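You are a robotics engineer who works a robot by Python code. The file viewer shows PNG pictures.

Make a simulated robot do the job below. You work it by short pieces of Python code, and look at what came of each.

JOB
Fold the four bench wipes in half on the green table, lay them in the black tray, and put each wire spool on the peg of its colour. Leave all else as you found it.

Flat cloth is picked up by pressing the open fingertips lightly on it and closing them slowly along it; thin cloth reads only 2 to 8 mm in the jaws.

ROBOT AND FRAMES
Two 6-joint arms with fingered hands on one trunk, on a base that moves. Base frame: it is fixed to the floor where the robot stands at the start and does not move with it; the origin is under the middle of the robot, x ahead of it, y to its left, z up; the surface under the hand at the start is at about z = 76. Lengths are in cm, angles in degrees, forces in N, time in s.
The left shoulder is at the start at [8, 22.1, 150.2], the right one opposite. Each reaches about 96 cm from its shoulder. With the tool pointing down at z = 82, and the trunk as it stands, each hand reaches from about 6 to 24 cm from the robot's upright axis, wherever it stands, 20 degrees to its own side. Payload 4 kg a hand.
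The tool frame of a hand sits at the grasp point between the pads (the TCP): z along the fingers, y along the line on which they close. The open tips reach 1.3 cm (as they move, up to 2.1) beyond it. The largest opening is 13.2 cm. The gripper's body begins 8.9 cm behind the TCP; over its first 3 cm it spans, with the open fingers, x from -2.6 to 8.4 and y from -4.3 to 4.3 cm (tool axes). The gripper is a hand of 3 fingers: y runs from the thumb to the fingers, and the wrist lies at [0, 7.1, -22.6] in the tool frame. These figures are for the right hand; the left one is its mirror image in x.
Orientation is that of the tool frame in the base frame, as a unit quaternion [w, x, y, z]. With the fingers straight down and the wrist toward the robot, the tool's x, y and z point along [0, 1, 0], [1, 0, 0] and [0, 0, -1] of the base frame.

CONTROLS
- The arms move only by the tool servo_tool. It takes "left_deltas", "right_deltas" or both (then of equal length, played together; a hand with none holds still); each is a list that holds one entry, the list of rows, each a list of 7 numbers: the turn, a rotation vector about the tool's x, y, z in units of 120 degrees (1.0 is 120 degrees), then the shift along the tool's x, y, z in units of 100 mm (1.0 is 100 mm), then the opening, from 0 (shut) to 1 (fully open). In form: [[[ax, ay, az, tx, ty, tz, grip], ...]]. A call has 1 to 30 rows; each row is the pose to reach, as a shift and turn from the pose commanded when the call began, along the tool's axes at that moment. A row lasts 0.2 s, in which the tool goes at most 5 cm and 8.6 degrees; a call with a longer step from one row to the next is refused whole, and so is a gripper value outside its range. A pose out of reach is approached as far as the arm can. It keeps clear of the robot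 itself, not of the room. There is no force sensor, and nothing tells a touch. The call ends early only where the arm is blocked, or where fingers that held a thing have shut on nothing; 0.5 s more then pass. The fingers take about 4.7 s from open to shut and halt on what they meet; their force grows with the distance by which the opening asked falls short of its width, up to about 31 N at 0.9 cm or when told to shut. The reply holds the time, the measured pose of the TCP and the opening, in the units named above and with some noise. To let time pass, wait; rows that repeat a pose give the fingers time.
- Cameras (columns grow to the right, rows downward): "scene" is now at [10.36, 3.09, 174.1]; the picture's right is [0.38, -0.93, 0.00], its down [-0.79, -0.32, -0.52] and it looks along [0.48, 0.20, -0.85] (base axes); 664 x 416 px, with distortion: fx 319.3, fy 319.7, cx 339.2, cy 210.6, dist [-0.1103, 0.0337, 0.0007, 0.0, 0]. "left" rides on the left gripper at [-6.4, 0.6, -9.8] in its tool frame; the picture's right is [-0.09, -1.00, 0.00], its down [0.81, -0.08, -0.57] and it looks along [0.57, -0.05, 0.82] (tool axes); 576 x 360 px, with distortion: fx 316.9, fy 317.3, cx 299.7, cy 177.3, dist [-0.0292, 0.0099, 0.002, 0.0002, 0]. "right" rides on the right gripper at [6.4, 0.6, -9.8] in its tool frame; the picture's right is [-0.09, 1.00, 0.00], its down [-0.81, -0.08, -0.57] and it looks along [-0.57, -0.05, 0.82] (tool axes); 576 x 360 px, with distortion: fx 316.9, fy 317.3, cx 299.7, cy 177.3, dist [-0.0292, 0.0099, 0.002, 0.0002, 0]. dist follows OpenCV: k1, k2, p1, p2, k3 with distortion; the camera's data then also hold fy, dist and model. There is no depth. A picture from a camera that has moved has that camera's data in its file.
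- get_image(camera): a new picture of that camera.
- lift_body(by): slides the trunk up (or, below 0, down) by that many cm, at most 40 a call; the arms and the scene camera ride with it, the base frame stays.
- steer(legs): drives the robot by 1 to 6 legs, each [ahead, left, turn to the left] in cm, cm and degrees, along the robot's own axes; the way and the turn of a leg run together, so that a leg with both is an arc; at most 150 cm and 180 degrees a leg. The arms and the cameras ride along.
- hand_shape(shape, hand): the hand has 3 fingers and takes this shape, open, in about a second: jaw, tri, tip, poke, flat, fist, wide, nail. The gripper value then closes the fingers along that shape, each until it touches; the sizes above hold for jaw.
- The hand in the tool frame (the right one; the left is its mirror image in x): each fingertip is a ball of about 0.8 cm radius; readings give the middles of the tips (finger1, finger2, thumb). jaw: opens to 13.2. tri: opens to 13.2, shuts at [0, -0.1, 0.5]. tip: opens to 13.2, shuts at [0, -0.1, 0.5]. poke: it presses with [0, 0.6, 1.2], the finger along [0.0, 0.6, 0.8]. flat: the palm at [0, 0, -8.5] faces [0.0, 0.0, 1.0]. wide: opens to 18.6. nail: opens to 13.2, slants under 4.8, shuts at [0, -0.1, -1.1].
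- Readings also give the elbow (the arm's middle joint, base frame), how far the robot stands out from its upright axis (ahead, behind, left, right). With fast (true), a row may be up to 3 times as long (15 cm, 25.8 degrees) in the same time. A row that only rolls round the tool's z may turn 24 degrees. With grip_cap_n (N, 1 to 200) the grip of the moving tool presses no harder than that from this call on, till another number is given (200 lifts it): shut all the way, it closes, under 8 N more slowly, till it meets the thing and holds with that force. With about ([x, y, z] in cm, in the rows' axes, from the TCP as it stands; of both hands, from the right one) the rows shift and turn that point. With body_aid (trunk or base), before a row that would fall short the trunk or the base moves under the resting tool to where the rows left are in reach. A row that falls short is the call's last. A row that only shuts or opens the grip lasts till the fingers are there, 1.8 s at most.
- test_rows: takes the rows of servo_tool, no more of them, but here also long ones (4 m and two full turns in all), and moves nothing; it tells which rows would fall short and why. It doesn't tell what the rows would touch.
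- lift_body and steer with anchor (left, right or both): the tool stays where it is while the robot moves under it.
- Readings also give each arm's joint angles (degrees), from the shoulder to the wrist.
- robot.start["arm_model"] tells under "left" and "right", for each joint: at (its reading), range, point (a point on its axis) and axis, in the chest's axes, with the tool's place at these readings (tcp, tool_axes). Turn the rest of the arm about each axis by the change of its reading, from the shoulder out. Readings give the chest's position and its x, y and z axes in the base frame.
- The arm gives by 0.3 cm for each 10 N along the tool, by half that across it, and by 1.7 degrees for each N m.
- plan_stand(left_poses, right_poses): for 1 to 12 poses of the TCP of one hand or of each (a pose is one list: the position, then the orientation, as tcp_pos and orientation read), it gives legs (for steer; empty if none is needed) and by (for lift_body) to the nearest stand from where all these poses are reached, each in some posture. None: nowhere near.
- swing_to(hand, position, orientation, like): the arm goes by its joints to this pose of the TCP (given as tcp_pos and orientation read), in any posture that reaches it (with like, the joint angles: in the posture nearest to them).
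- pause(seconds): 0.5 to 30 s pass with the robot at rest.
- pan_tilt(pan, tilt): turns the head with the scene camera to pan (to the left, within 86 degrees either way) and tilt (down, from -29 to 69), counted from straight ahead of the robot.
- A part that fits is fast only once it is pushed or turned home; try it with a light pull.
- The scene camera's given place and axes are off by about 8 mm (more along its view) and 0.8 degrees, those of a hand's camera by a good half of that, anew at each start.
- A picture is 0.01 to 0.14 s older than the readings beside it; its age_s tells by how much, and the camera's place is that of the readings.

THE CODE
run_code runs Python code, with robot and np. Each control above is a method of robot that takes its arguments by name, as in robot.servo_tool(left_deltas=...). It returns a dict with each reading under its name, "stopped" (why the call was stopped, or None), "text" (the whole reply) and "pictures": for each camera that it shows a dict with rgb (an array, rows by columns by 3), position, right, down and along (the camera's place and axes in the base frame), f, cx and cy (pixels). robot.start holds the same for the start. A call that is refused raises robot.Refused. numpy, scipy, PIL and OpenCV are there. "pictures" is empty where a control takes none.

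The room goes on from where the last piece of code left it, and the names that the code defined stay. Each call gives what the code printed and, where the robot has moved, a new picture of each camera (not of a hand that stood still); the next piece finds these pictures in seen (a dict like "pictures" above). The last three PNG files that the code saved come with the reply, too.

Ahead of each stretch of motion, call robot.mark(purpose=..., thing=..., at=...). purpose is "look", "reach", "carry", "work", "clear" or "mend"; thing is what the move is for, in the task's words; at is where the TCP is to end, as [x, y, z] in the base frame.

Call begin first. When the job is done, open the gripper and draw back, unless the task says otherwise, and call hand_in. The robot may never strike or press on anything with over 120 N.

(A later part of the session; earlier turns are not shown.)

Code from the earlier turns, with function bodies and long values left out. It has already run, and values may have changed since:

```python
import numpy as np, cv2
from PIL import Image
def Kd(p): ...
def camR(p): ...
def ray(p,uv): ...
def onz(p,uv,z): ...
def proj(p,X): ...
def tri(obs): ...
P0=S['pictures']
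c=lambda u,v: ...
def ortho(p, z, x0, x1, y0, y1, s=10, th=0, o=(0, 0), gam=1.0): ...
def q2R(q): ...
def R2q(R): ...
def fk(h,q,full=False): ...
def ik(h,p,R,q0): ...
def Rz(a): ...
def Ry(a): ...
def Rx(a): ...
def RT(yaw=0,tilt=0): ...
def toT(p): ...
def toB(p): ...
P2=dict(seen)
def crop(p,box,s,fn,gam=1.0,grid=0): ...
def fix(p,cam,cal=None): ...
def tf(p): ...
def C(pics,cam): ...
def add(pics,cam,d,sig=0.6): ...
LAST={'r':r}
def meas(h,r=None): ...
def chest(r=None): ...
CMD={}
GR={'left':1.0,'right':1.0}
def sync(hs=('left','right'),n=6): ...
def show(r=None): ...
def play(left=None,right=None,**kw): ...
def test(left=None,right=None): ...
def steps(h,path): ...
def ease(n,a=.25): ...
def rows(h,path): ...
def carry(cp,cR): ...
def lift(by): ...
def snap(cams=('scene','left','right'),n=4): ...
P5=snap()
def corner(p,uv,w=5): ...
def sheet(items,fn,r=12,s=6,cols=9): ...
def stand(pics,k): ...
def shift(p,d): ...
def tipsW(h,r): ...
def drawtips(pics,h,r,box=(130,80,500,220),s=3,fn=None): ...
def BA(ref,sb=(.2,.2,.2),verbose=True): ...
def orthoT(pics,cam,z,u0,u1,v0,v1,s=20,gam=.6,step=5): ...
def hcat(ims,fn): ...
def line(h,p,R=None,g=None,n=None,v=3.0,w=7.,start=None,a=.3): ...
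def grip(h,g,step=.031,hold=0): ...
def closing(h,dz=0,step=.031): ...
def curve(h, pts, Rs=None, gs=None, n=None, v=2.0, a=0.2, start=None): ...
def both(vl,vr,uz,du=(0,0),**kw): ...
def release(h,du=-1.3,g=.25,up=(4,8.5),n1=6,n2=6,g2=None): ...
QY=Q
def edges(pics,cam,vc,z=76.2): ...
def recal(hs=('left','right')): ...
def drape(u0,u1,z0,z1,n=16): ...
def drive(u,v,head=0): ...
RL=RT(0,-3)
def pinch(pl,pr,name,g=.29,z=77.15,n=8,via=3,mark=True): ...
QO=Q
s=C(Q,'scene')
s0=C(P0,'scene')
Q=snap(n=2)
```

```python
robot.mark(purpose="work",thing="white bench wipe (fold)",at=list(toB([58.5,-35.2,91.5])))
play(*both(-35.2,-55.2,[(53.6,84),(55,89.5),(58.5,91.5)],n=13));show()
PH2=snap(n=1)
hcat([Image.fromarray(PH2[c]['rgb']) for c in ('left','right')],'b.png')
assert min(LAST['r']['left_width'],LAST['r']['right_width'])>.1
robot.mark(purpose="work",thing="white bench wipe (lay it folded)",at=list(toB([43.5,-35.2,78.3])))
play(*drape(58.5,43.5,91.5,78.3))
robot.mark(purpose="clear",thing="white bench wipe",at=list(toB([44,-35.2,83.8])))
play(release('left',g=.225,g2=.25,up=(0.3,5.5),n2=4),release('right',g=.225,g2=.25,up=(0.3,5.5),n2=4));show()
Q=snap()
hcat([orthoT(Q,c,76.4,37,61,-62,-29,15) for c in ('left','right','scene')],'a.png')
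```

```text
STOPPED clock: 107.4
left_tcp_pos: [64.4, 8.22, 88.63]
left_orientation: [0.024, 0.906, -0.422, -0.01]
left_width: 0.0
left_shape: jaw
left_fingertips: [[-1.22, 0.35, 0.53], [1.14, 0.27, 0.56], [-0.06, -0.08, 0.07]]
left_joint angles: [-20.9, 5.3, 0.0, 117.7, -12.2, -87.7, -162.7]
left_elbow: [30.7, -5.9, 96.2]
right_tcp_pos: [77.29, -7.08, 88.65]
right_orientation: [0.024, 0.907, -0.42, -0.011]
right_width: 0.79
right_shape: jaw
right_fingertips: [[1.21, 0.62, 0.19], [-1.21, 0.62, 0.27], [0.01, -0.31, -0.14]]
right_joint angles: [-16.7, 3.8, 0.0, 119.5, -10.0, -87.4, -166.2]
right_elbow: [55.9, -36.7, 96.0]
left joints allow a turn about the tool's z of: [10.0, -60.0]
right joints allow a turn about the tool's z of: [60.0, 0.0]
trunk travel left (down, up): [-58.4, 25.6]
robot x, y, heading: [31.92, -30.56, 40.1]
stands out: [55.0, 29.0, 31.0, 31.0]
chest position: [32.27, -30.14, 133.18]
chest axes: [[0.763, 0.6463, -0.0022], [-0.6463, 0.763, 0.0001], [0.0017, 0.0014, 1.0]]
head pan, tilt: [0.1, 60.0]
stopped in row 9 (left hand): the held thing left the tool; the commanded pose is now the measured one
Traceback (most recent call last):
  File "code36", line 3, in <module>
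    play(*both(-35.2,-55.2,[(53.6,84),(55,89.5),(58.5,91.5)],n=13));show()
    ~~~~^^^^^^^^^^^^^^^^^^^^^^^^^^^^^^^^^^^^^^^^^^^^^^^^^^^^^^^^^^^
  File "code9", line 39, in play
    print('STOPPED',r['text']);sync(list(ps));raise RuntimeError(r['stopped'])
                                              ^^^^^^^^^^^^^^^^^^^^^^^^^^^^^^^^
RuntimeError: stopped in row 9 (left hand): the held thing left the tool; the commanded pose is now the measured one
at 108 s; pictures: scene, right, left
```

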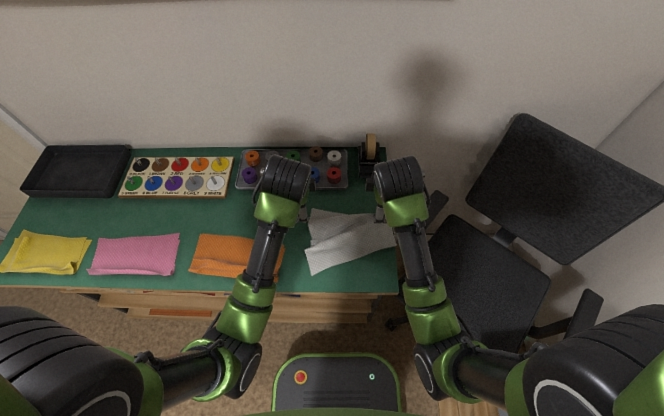

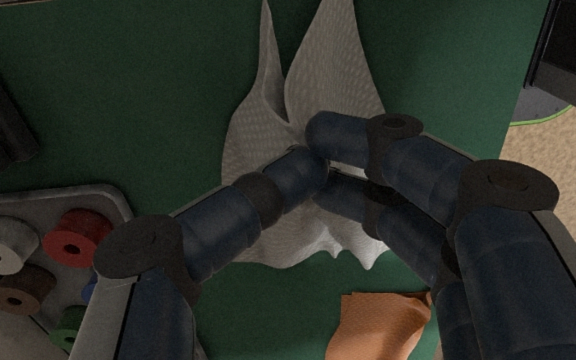

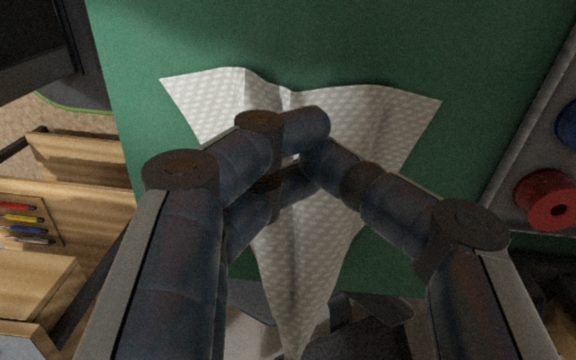

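```python
Q=snap()
hcat([orthoT(Q,c,76.2,37,71,-62,-29,15,gam=.8) for c in ('left','right','scene')],'a.png')
hcat([crop(Q['left'],(130,40,480,360),2,None,.8),crop(Q['right'],(130,40,480,360),2,None,.6)],'b.png')
print(CMD,GR)
```

```text
{'left': (array([ 54.62, -35.1 ,  88.63]), array([[ 0.  , -1.  , -0.05],
       [-1.  , -0.  , -0.  ],
       [ 0.  ,  0.05, -1.  ]])), 'right': (array([ 54.66, -55.1 ,  88.65]), array([[ 0.01, -1.  , -0.05],
       [-1.  , -0.01, -0.  ],
       [ 0.  ,  0.05, -1.  ]]))} {'left': 0.0, 'right': 0.0}
at 108 s; pictures: a.png, b.png
```

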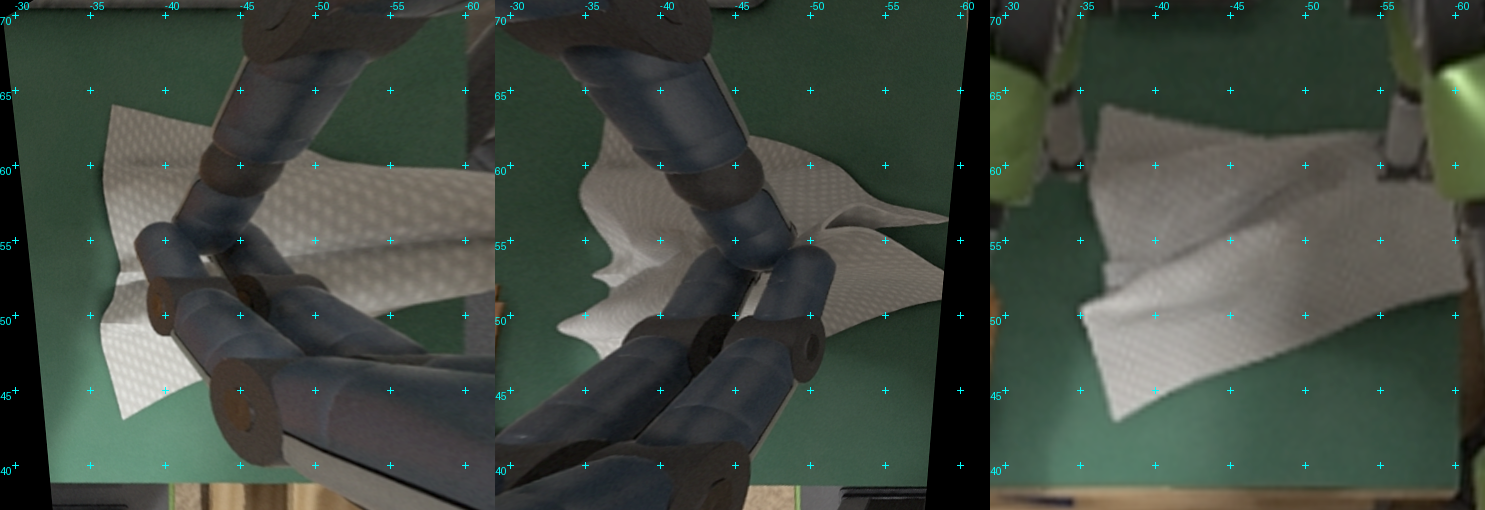

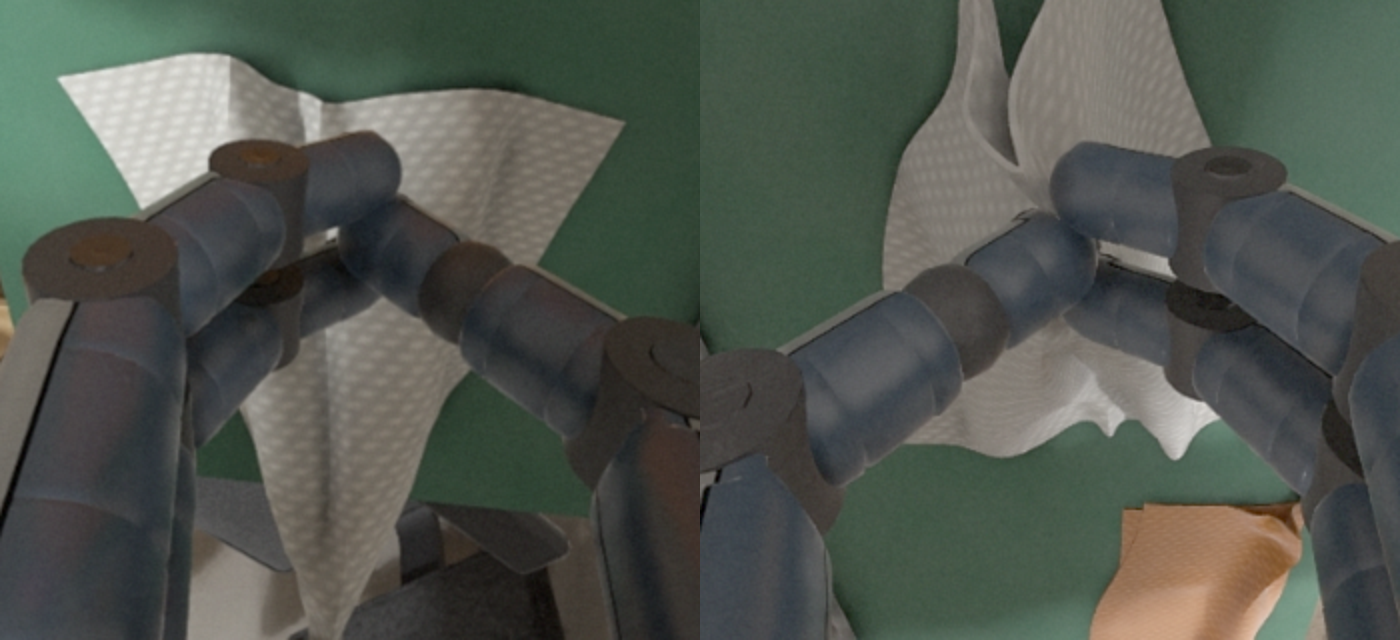

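```python
def closing(h,dz=0,step=.034):
    p,R=CMD[h];g0=GR[h];n=max(1,int(round(g0/step)))
    return [(p+np.array([0,0,dz*(i+1)/n]),R,float(g0*(1-(i+1)/n))) for i in range(n)]+[(p+np.array([0,0,dz]),R,0.)]
L=curve('left',[(53.2,-38.5,82),(52.9,-39.3,80),(52.9,-39.3,77.1)],Rs=[RL]*3,gs=[.27,.28,.28],n=12,a=.25)
Rr=line('right',(53.8,-55.6,85.5),RL,0.,n=12)
test(L,Rr)
robot.mark(purpose="mend",thing="white bench wipe (left end slipped)",at=list(toB([52.9,-39.3,77.1])))
play(L,Rr);show()
Qa=snap(n=1)
play(left=closing('left',-.15));show()
crop(Qa['left'],(130,40,480,360),2,'a.png',.8)
```

```text
every row is in reach
left fingertips at the last pose, as now bent (base frame): [[64.7, 4.5, 76.6], [66.2, 2.7, 76.6], [65.9, 4.0, 77.0]]
right fingertips at the last pose, as now bent (base frame): [[77.3, -9.3, 85.3], [75.7, -7.5, 85.2], [77.3, -7.7, 85.6]]
t 110.9 stopped None chest [  5.21 -43.84 133.19] head 0.27
  left [ 52.98 -39.32  77.54] err [ 0.08 -0.02  0.44] [-0.  -0.5  0.1] w 3.55 q [-27.7, 0.4, 0.0, 103.8, -17.3, -70.8, -151.6] tips [[-1.22, 2.7, 0.52], [1.19, 2.62, 0.52], [0.0, -2.62, 0.31]]
  right [ 53.77 -55.56  85.51] err [-0.03  0.04  0.01] [-0.1 -0.   0.2] w 0.79 q [-16.3, 0.5, 0.0, 117.5, -9.9, -82.2, -165.5] tips [[1.21, 0.62, 0.19], [-1.21, 0.62, 0.27], [0.01, -0.31, -0.14]]
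t 113.1 stopped None chest [  5.2  -43.87 133.19] head 0.26
  left [ 52.83 -39.33  77.22] err [-0.07 -0.03  0.27] [-0.1  0.1  0.1] w 0.97 q [-27.7, 0.4, 0.0, 103.3, -17.1, -70.8, -151.6] tips [[-1.26, 0.7, 0.2], [1.22, 0.45, 0.21], [-0.01, -0.39, -0.12]]
  right [ 53.75 -55.58  85.52] err [-0.05  0.02  0.02] [-0.   0.   0.2] w 0.79 q [-16.3, 0.5, 0.0, 117.6, -9.9, -82.2, -165.5] tips [[1.21, 0.62, 0.19], [-1.21, 0.62, 0.27], [0.01, -0.31, -0.14]]
at 113 s; pictures: scene, right, left, a.png
```

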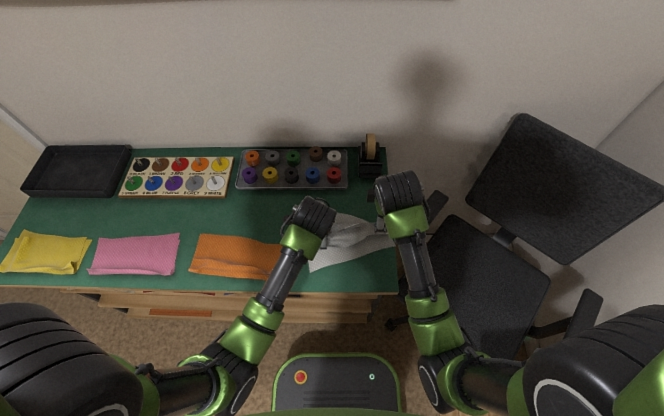

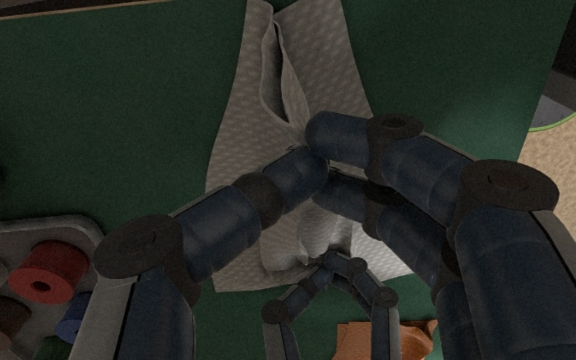

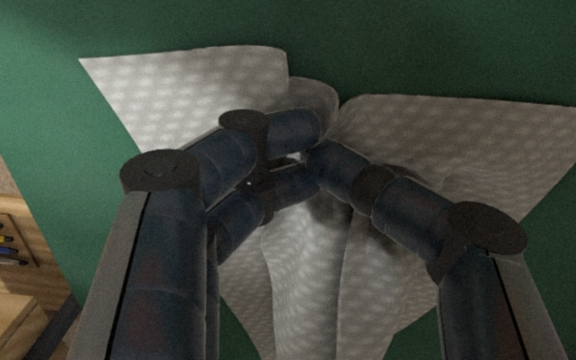

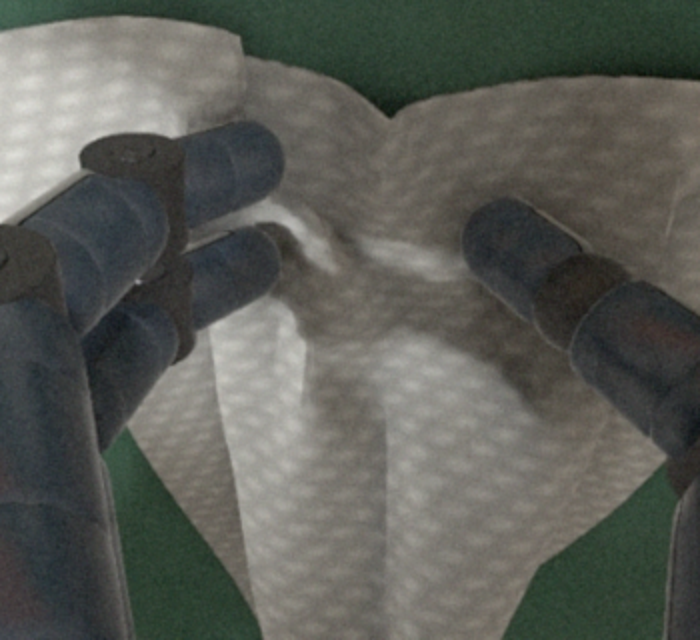

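```python
robot.mark(purpose="work",thing="white bench wipe (fold)",at=list(toB([58.5,-36,91.5])))
L=curve('left',[(53.2,-38,82),(54,-36.6,87),(55.5,-36.2,90),(58.5,-36.2,91.5)],n=13)
Rr=curve('right',[(54,-55.3,87.5),(55.5,-55,90),(58.5,-55,91.5)],n=13)
play(L,Rr);show()
```

```text
t 116.1 stopped None chest [  5.39 -43.84 133.18] head 0.27
  left [ 58.48 -36.25  91.47] err [-0.02 -0.05 -0.03] [-0.1  0.1  0.1] w 0.9 q [-20.5, 12.9, 0.0, 113.1, -12.0, -90.6, -163.7] tips [[-1.15, 0.7, 0.2], [1.17, 0.45, 0.23], [-0.01, -0.39, -0.12]]
  right [ 58.45 -55.    91.51] err [-0.05  0.    0.01] [-0.1 -0.   0.3] w 0.79 q [-15.3, 11.1, 0.0, 115.6, -9.2, -90.6, -167.9] tips [[1.21, 0.62, 0.19], [-1.21, 0.62, 0.27], [0.01, -0.31, -0.14]]
at 116 s; pictures: scene, right, left
```

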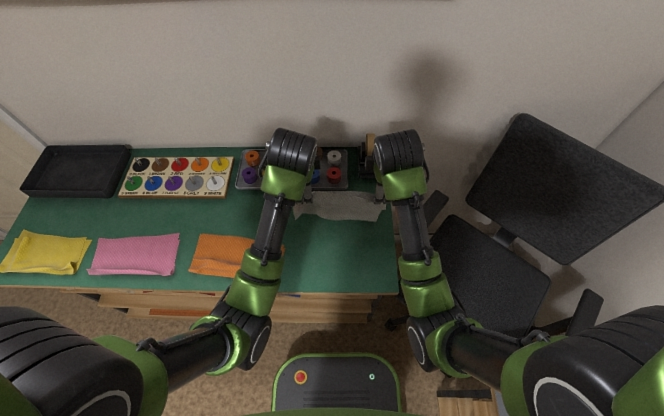

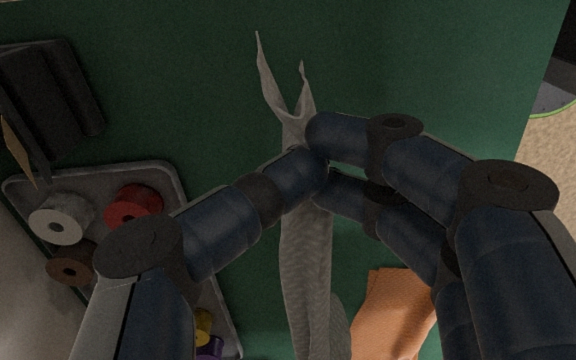

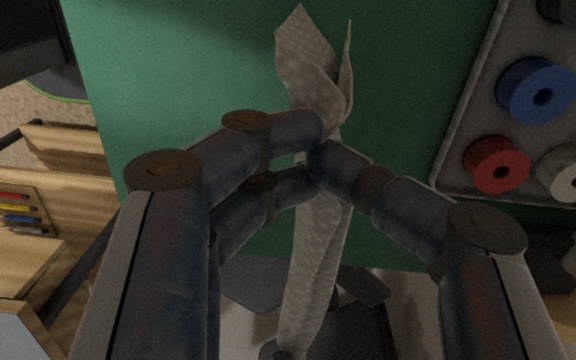

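```python
PH2=snap(n=2)
robot.mark(purpose="work",thing="white bench wipe (lay it folded)",at=list(toB([43.5,-35.4,78.3])))
f=[(.2,.24),(.45,.43),(.77,.72),(1,1)]
L=curve('left',[(58.5-15*a,-36.2+.8*min(1,a*3),91.5-13.2*b) for a,b in f],n=16)
Rr=curve('right',[(58.5-15*a,-55+.6*min(1,a*3),91.5-13.2*b) for a,b in f],n=16)
play(L,Rr)
robot.mark(purpose="clear",thing="white bench wipe",at=list(toB([44,-35.4,83.8])))
play(release('left',g=.225,g2=.27,up=(0.3,5.5),n2=4),release('right',g=.225,g2=.27,up=(0.3,5.5),n2=4));show()
Q=snap()
hcat([orthoT(Q,c,76.4,37,61,-62,-29,15) for c in ('left','right','scene')],'a.png')
```

```text
t 123.7 stopped None chest [  5.2  -43.84 133.18] head 0.27
  left [ 43.75 -35.4   83.83] err [-0.05  0.    0.03] [-0.1 -0.   0.1] w 3.51 q [-29.1, -12.3, 0.0, 127.3, -17.0, -81.9, -153.7] tips [[-1.17, 2.64, 0.59], [1.22, 2.57, 0.47], [-0.08, -2.68, 0.4]]
  right [ 43.81 -54.42  83.77] err [ 0.01 -0.02 -0.03] [-0.1 -0.   0.2] w 3.46 q [-24.7, -14.1, 0.0, 128.8, -14.8, -80.5, -157.4] tips [[1.16, 2.58, 0.64], [-1.18, 2.63, 0.55], [-0.04, -2.69, 0.4]]
at 124 s; pictures: scene, right, left, a.png
```

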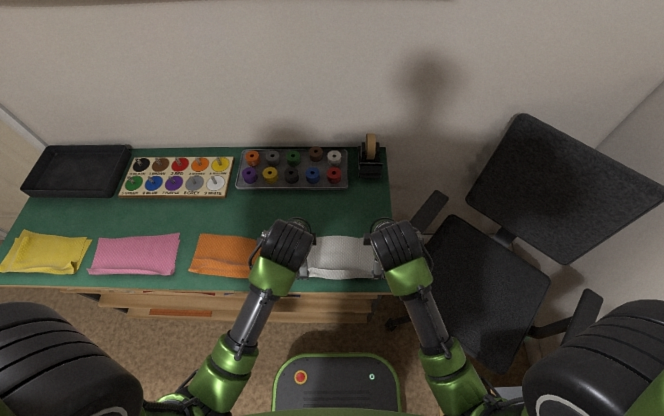

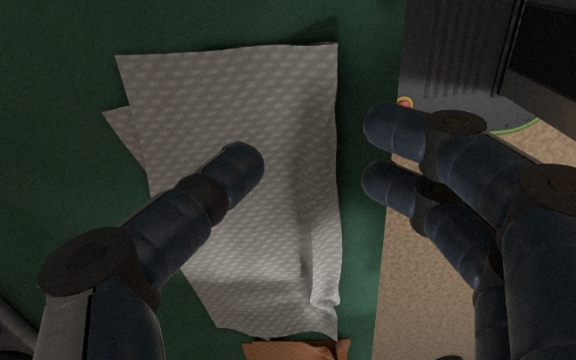

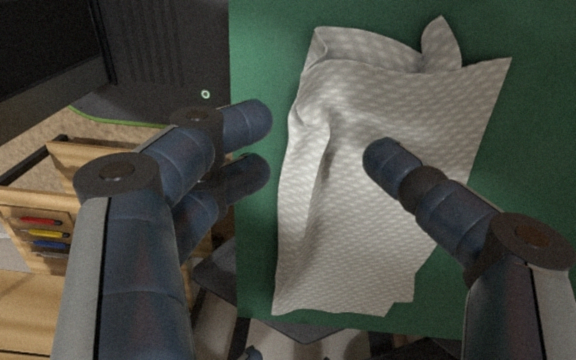

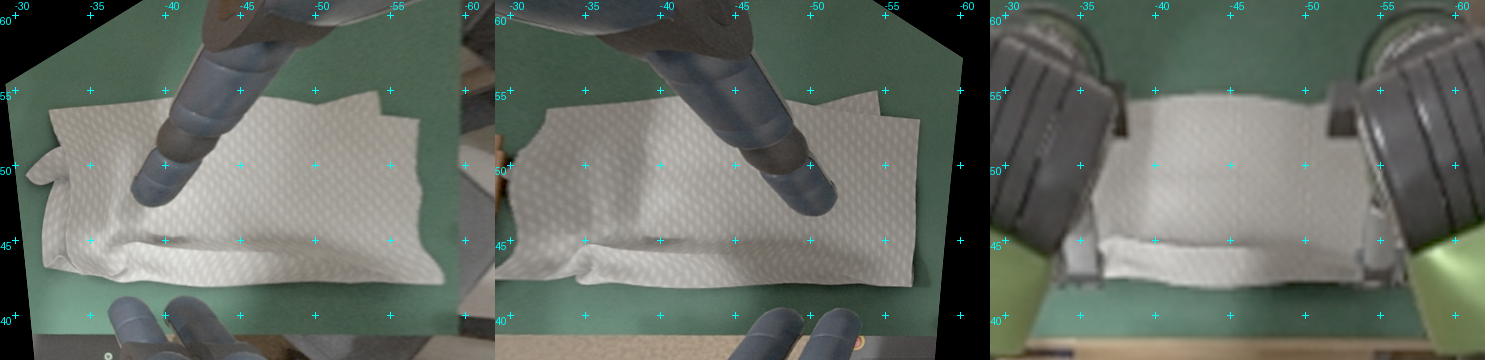

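```python
QW=Q
RC=RT(0,3)
def crease_down(pl,pr,name,g=.225,z=77.15,n=6,via=2.5):
    # pl, pr: where each thumb tip is to stand
    hs=(g*13.2+1.7)/2
    robot.mark(purpose="reach",thing=name,at=list(toB([pl[0]-hs,pl[1],z])))
    A={h:curve(h,[(p[0]-hs,p[1],z+via),(p[0]-hs,p[1],z)],Rs=[RC,RC],gs=[g,g],n=n,a=.3) for h,p in (('left',pl),('right',pr))}
    play(**A);show()
def crease_close(adv=1.5,dz=-.2,step=.034):
    A={}
    for h in ('left','right'):
        p,R=CMD[h];g0=GR[h];n=int(round(g0/step))
        A[h]=[(p+np.array([adv,0,dz])*(i+1)/n,R,float(g0*(1-(i+1)/n))) for i in range(n)]
        A[h]+=[A[h][-1]]*2
    play(**A);show()
crease_down((45.3,-35.4),(44.6,-54.3),"folded white bench wipe")
Qa=snap(n=1)
crease_close()
hcat([crop(Qa['left'],(130,40,480,360),2,None,.7),crop(Qa['right'],(130,40,480,360),2,None,.6)],'a.png')
```

```text
t 125.5 stopped None chest [  4.96 -43.83 133.22] head 0.26
  left [ 42.78 -35.42  77.49] err [-0.18 -0.02  0.34] [-0.   0.1  0. ] w 3.13 q [-32.5, -19.0, 0.0, 120.5, -23.5, -65.4, -144.9] tips [[-1.19, 2.19, 0.48], [1.29, 2.16, 0.55], [-0.01, -2.35, 0.37]]
  right [ 42.22 -54.3   77.55] err [-0.04 -0.    0.4 ] [-0.1 -0.1 -0.1] w 3.13 q [-28.9, -21.8, 0.0, 122.6, -22.0, -63.4, -147.6] tips [[1.22, 2.14, 0.45], [-1.21, 2.29, 0.41], [0.04, -2.42, 0.34]]
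t 127.8 stopped None chest [  4.89 -43.83 133.19] head 0.26
  left [ 44.16 -35.45  77.25] err [-0.3  -0.05  0.3 ] [0.1 0.1 0.1] w 1.08 q [-31.0, -17.0, 0.0, 118.6, -22.6, -64.9, -146.4] tips [[-1.26, 0.75, 0.34], [1.2, 0.75, 0.26], [-0.02, -0.41, -0.05]]
  right [ 43.6  -54.23  77.24] err [-0.17  0.07  0.29] [ 0.  -0.3 -0.1] w 0.94 q [-27.4, -20.0, 0.0, 120.8, -21.0, -62.7, -149.1] tips [[1.2, 0.71, 0.17], [-1.21, 0.83, 0.21], [0.01, -0.06, -0.19]]
at 128 s; pictures: scene, right, left, a.png
```

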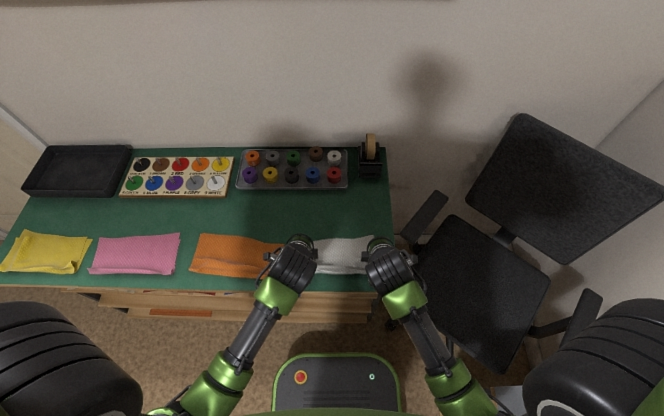

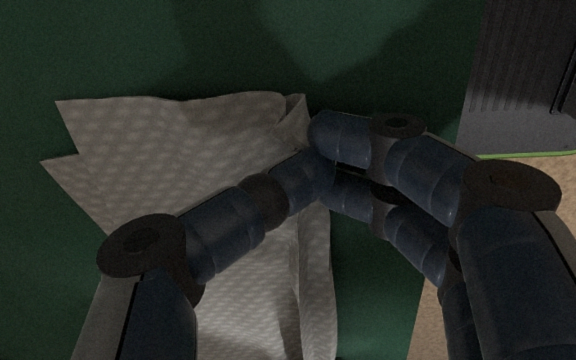

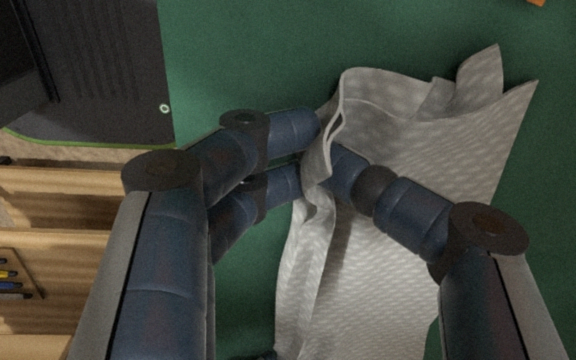

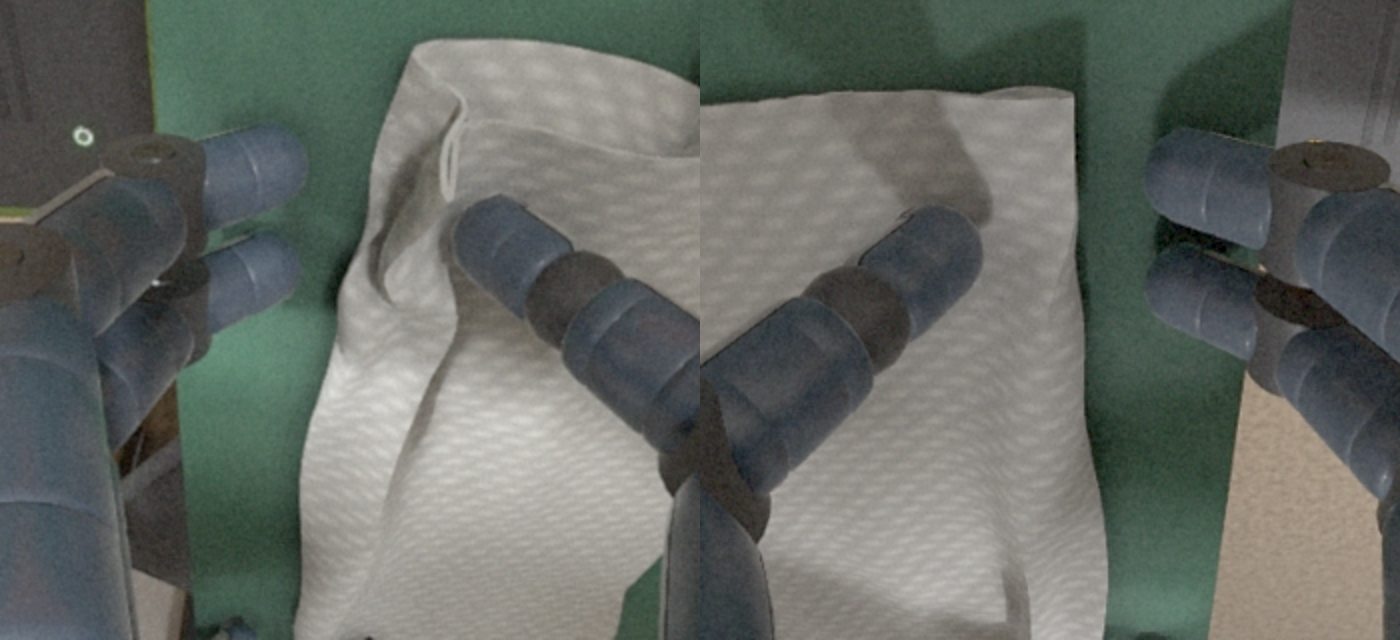

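```python
robot.mark(purpose="carry",thing="folded white bench wipe",at=list(toB([53,-35.2,95.5])))
def peel(dv=0,u1=53,z1=95.5,n=14):
    A={}
    for h,sg in (('left',1),('right',-1)):
        p=CMD[h][0]
        A[h]=curve(h,[(p[0]+1,p[1],81),(p[0]+5,p[1]+sg*dv*.5,87),(u1,p[1]+sg*dv,z1)],n=n)
    play(**A);show()
peel(.2)
Q=snap(n=2)
hcat([crop(Q['left'],(130,0,480,360),2,None,.7),crop(Q['right'],(130,0,480,360),2,None,.6)],'a.png')
```

```text
t 131.1 stopped None chest [  5.32 -43.83 133.18] head 0.27
  left [ 53.01 -35.18  95.49] err [ 0.01  0.02 -0.01] [-0.   0.1  0. ] w 1.01 q [-23.4, 5.7, 0.0, 129.3, -15.6, -94.2, -163.8] tips [[-1.21, 0.73, 0.22], [1.2, 0.75, 0.26], [-0.02, -0.41, -0.05]]
  right [ 53.05 -54.47  95.43] err [ 0.05  0.03 -0.07] [-0.1 -0.2 -0.1] w 0.67 q [-19.8, 4.2, 0.0, 130.9, -13.8, -93.6, -166.0] tips [[1.17, 0.52, 0.28], [-1.18, 0.71, 0.27], [-0.04, -0.2, -0.17]]
at 132 s; pictures: scene, right, left, a.png
```

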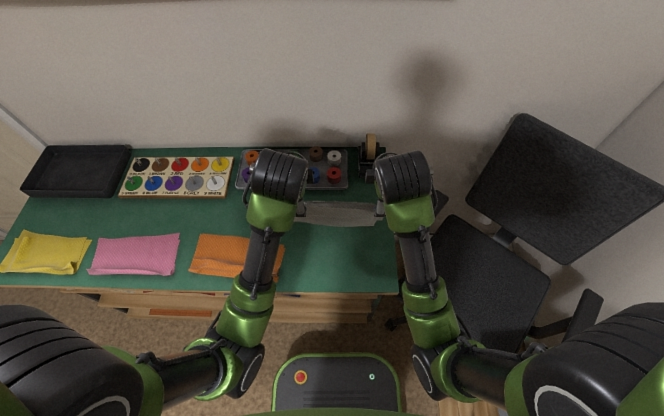

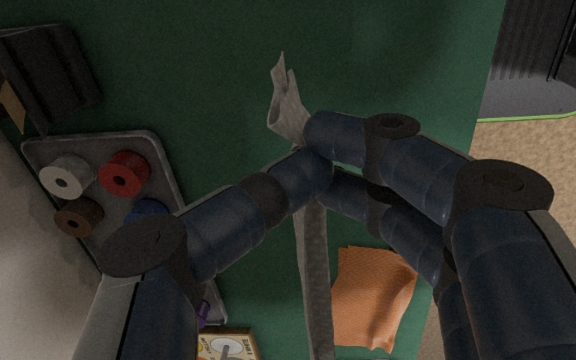

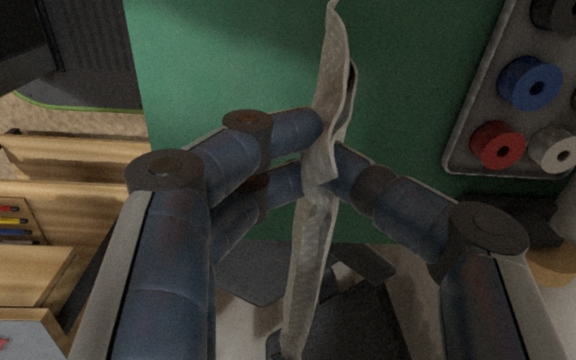

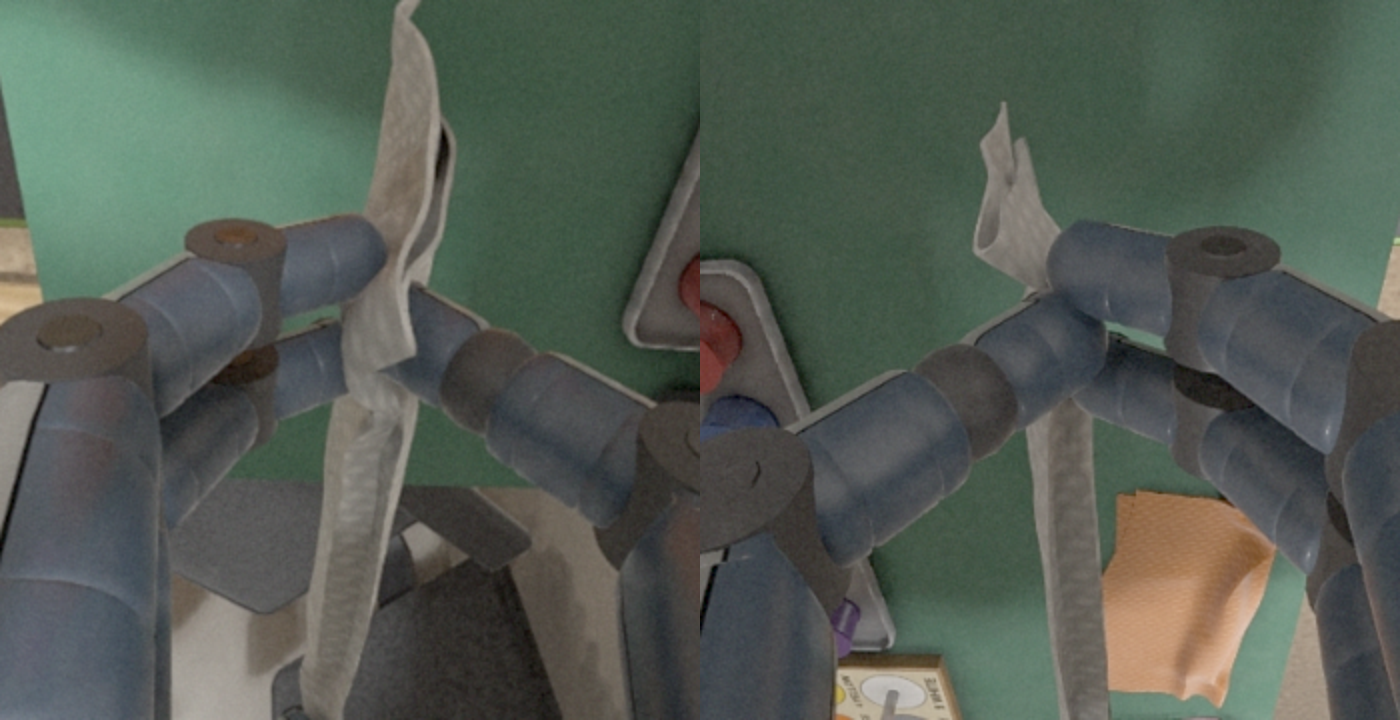

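```python
hcat([orthoT(P5,'scene',80,62,92,22,62,18,gam=.45),orthoT(QO,'scene',80,62,92,22,62,18,gam=.45)],'a.png')
hcat([orthoT(P0,'left',80,62,92,22,62,18,gam=.45),orthoT(P2,'scene',80,62,92,22,62,18,gam=.45)],'b.png')
hcat([orthoT(P0,'left',76.4,62,92,22,62,18,gam=.45),orthoT(QY,'scene',76.4,62,92,22,62,18,gam=.45)],'c.png')
s=C(P5,'scene');print('wall/floor',onz(s,[(200,239),(120,241)],0),'table back',onz(s,[(450,148),(590,152)],76))
for ub in (5.2,8):
  for (u,z,t) in [(85,95,20),(85,89.5,25),(79,84,15),(73.5,78.6,5),(73.5,79.5,5)]:
    q,e=ik('right',np.array([u-ub,-9.6,z-133.2]),RT(0,t),[-15,0,0,90,-10,-50,-160]);print(ub,u,z,t,q.round(0),round(e,2))
```

```text
wall/floor [[ 89.43 117.69   0.  ]
 [ 87.76 164.76   0.  ]] table back [[ 87.99   2.86  76.  ]
 [ 87.65 -49.71  76.  ]]
5.2 85 95 20 [ -12.   37.    0.   72.  -14.  -51. -165.] 0.0
5.2 85 89.5 25 [ -13.   33.    0.   69.  -19.  -39. -160.] 0.0
5.2 79 84 15 [ -13.   27.    0.   72.  -15.  -47. -162.] 0.0
5.2 73.5 78.6 5 [ -14.   24.    0.   72.  -12.  -53. -163.] 0.0
5.2 73.5 79.5 5 [ -14.   24.    0.   73.  -12.  -54. -163.] 0.0
8 85 95 20 [ -13.   33.    0.   80.  -14.  -55. -165.] 0.0
8 85 89.5 25 [ -13.   28.    0.   77.  -18.  -42. -160.] 0.0
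8 79 84 15 [ -14.   23.    0.   80.  -15.  -49. -162.] 0.0
8 73.5 78.6 5 [ -15.   19.    0.   79.  -13.  -55. -162.] 0.0
8 73.5 79.5 5 [ -15.   20.    0.   80.  -12.  -56. -163.] 0.0
at 132 s; pictures: a.png, b.png, c.png
```

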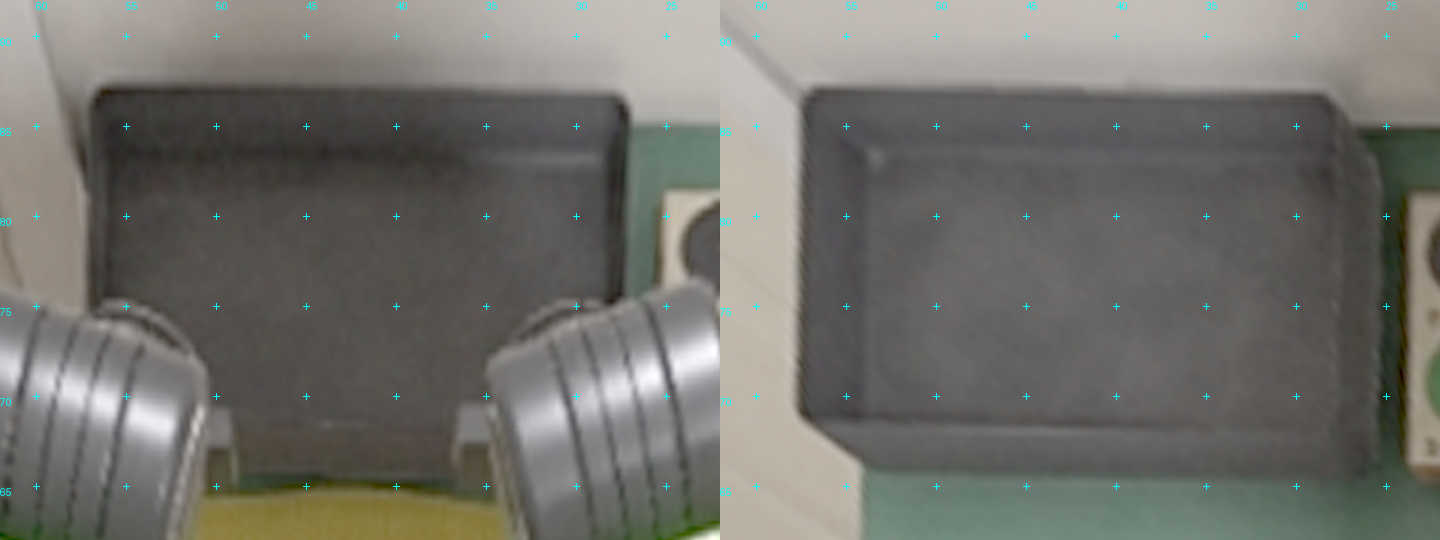

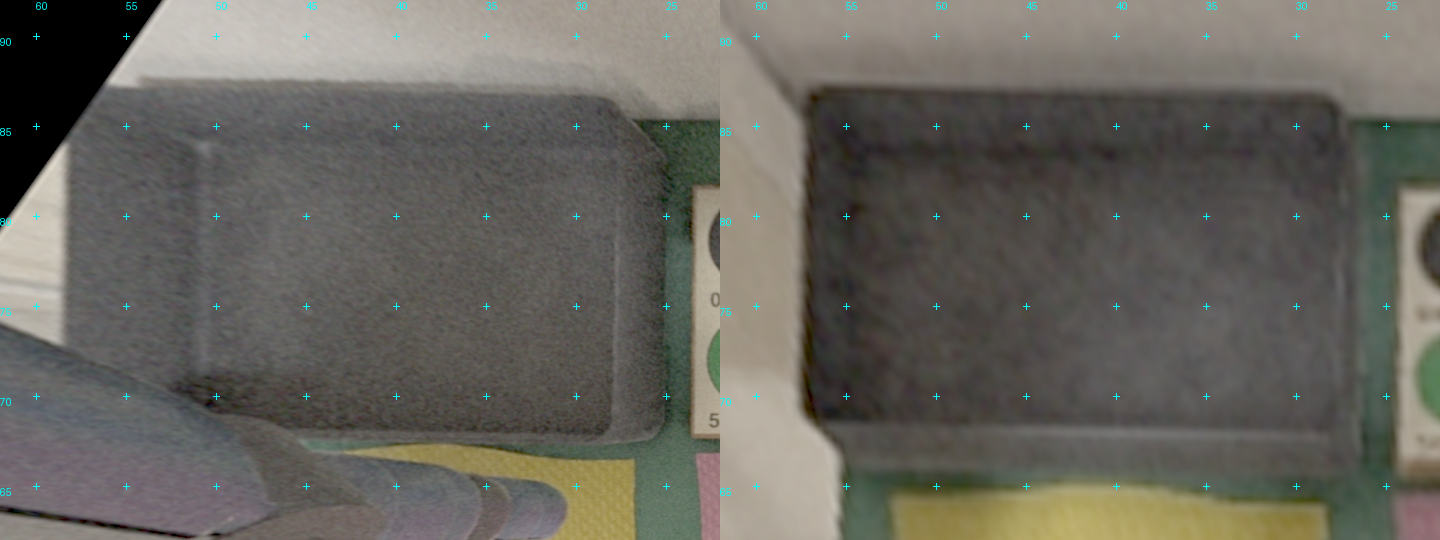

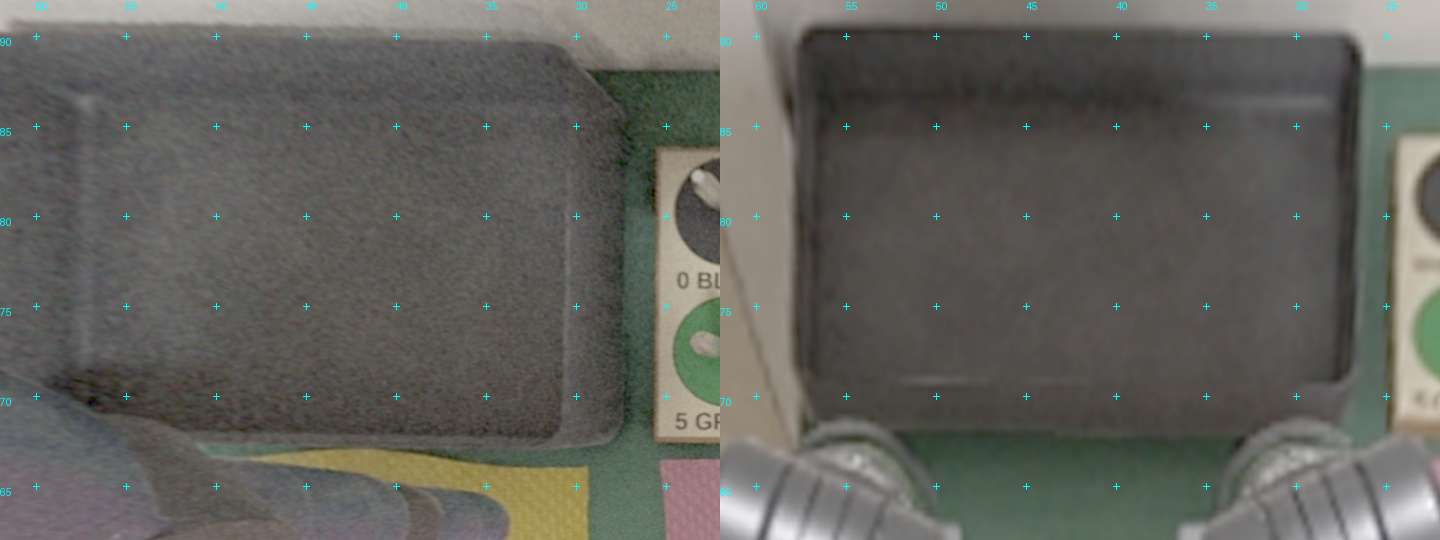

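```python
robot.mark(purpose="carry",thing="folded white bench wipe",at=list(toB([84,51.4,90])))
drive(6.5,42.6);show()
def over_tray(vl,vr,z=90.5,u=84,n=16):
    A={}
    for h,v in (('left',vl),('right',vr)):
        A[h]=curve(h,[(72,v,95.5),(u-1.5,v,94.5),(u,v,z)],Rs=[RT(0,12),RT(0,20),RT(0,22)],n=n,a=.25)
    test(**A)
    play(**A);show()
over_tray(51.5,32.2)
Q=snap(n=2)
hcat([crop(Q['left'],(130,0,530,360),2,None,.5),crop(Q['right'],(80,0,480,360),2,None,.45)],'a.png')
crop(Q['scene'],(270,120,410,220),8,'b.png',.55)
```

```text
t 136.9 stopped None chest [  6.4   43.57 133.18] head 0.33
  left [54.08 52.22 95.48] err [ 0.    0.   -0.08] [0. 0. 0.] w 1.01 q [-23.4, 5.7, 0.0, 129.3, -15.7, -94.3, -163.8] tips [[-1.21, 0.73, 0.22], [1.2, 0.75, 0.26], [-0.02, -0.41, -0.05]]
  right [54.15 32.94 95.43] err [ 0.    0.   -0.08] [0. 0. 0.] w 0.61 q [-19.8, 4.2, 0.0, 130.9, -13.8, -93.5, -166.0] tips [[1.17, 0.52, 0.28], [-1.18, 0.71, 0.27], [-0.09, -0.2, -0.16]]
every row is in reach
left fingertips at the last pose, as now bent (base frame): [[30.2, 93.9, 89.9], [31.6, 92.0, 89.8], [31.6, 93.5, 90.7]]
right fingertips at the last pose, as now bent (base frame): [[44.3, 77.4, 90.0], [42.6, 79.1, 89.9], [43.9, 78.6, 90.6]]
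t 141.8 stopped None chest [  6.6   43.35 133.18] head 0.33
  left [84.02 51.32 90.4 ] err [ 0.02 -0.18 -0.1 ] [0.2 0.1 0.1] w 1.01 q [-14.9, 31.0, 0.0, 75.2, -18.2, -46.4, -160.3] tips [[-1.21, 0.73, 0.22], [1.2, 0.75, 0.26], [-0.02, -0.41, -0.05]]
  right [83.95 32.02 90.5 ] err [-0.05 -0.18  0.  ] [-0.3  0.1  0.1] w 0.61 q [-10.9, 29.2, 0.0, 78.3, -13.8, -46.8, -165.4] tips [[1.17, 0.52, 0.28], [-1.18, 0.71, 0.27], [0.08, -0.17, -0.21]]
at 143 s; pictures: scene, right, left, a.png, b.png
```

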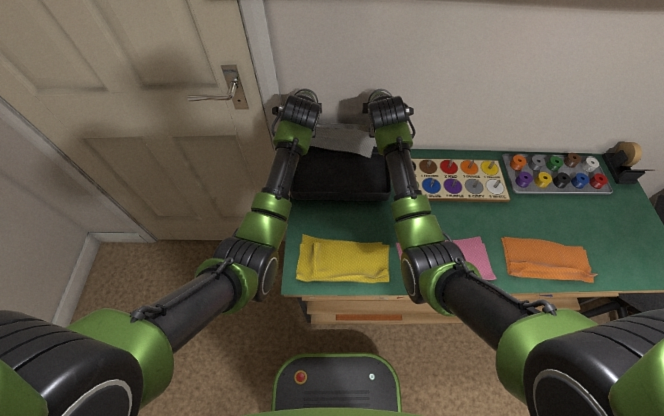

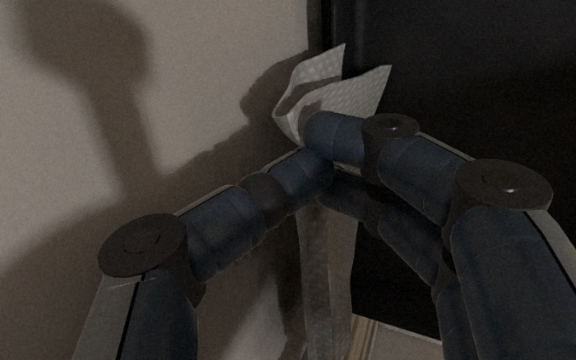

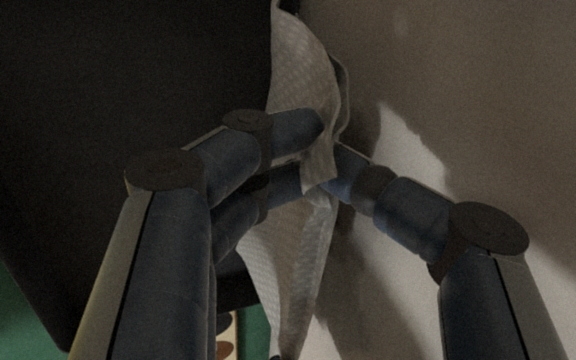

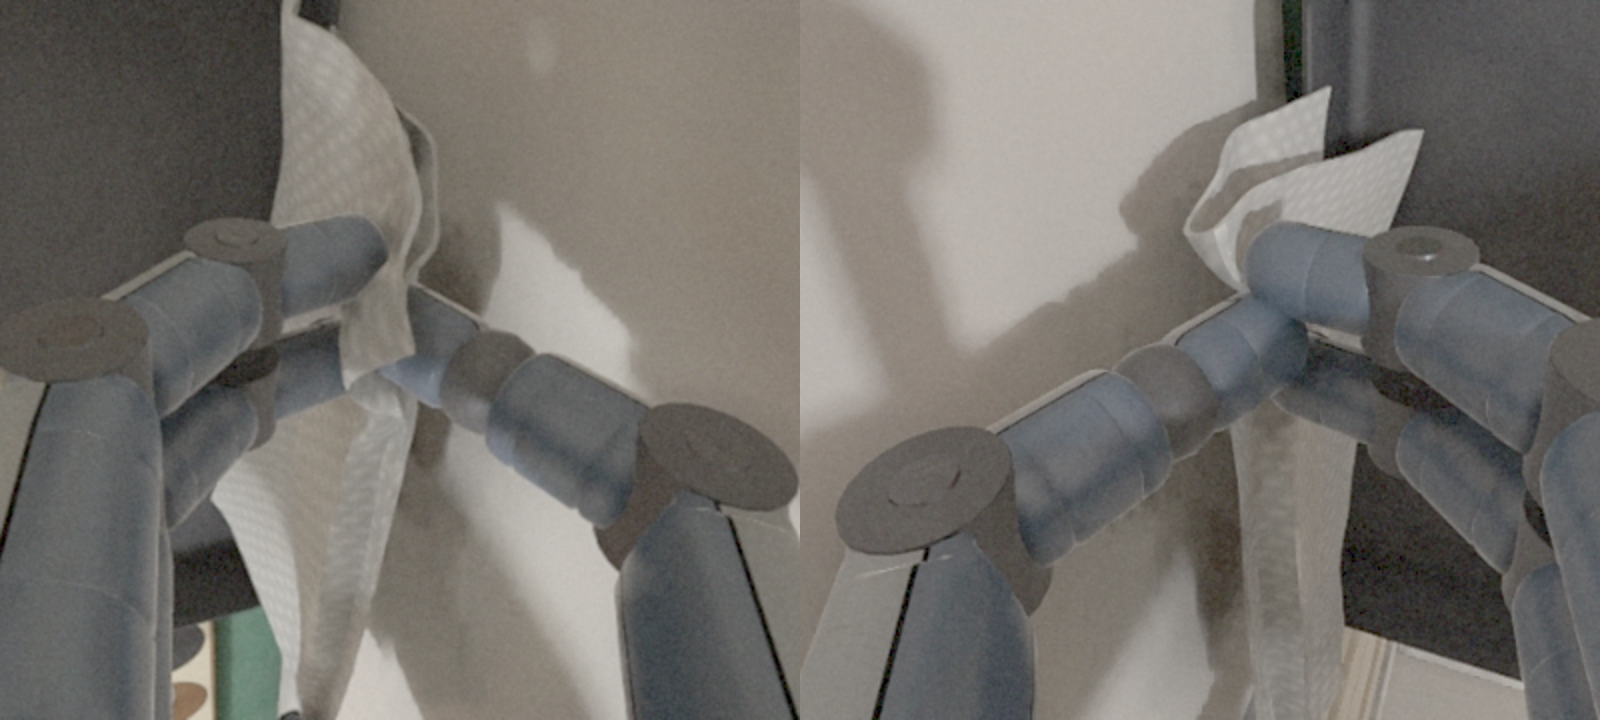

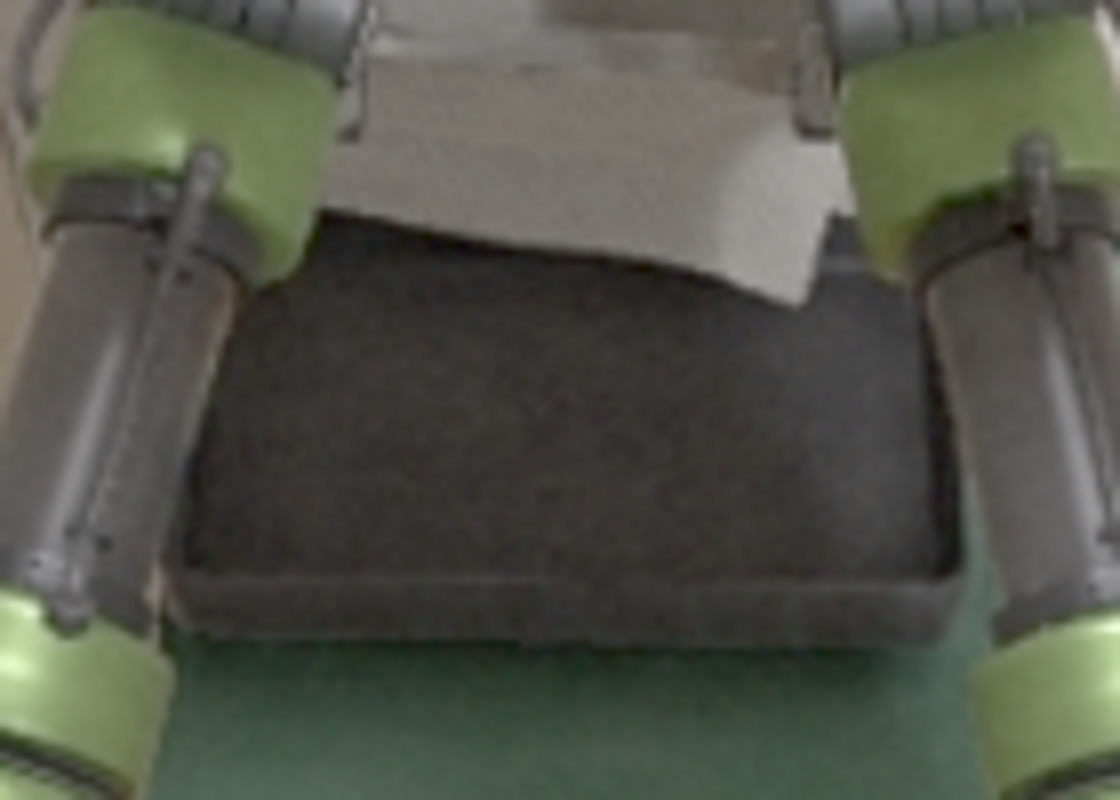

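```python
print(tri([(C(Q,'scene'),(370,158)),(C(Q,'right'),(391,65))]))
def lay_tray(u1=73.2,z1=78.8,n=16,dv=(0,0)):
    A={}
    for h,d in zip(('left','right'),dv):
        u0,v,z0=CMD[h][0]
        f=[(.2,.2,18),(.47,.42,13),(.78,.72,7),(1,1,2)]
        A[h]=curve(h,[(u0+(u1-u0)*a,v+d*min(1,a*2),z0+(z1-z0)*b) for a,b,t in f],Rs=[RT(0,t) for a,b,t in f],n=n)
    play(**A);show()
robot.mark(purpose="carry",thing="folded white bench wipe",at=list(toB([73.2,51.4,78.8])))
lay_tray()
Q=snap(n=2)
hcat([crop(Q['left'],(130,0,576,360),2,None,.5),crop(Q['right'],(0,0,450,360),2,None,.45)],'a.png')
hcat([orthoT(Q,c,76.8,64,90,25,60,14,gam=.5) for c in ('left','right','scene')],'b.png')
```

```text
(array([83.46, 32.39, 77.13]), [0.03126362430465278, 0.03126362430464947])
t 146.8 stopped None chest [  6.55  43.35 133.18] head 0.33
  left [73.16 51.37 78.69] err [-0.04 -0.13 -0.11] [ 0.  -0.  -0.1] w 1.01 q [-15.9, 23.7, 0.0, 74.0, -12.5, -57.2, -161.6] tips [[-1.21, 0.73, 0.22], [1.2, 0.75, 0.26], [-0.02, -0.41, -0.05]]
  right [73.15 32.02 78.8 ] err [-0.05 -0.18  0.  ] [-0.2 -0.1 -0.1] w 0.59 q [-11.6, 21.7, 0.0, 77.1, -9.6, -57.5, -165.9] tips [[1.17, 0.52, 0.28], [-1.18, 0.71, 0.27], [0.08, -0.17, -0.21]]
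at 148 s; pictures: scene, right, left, a.png, b.png
```

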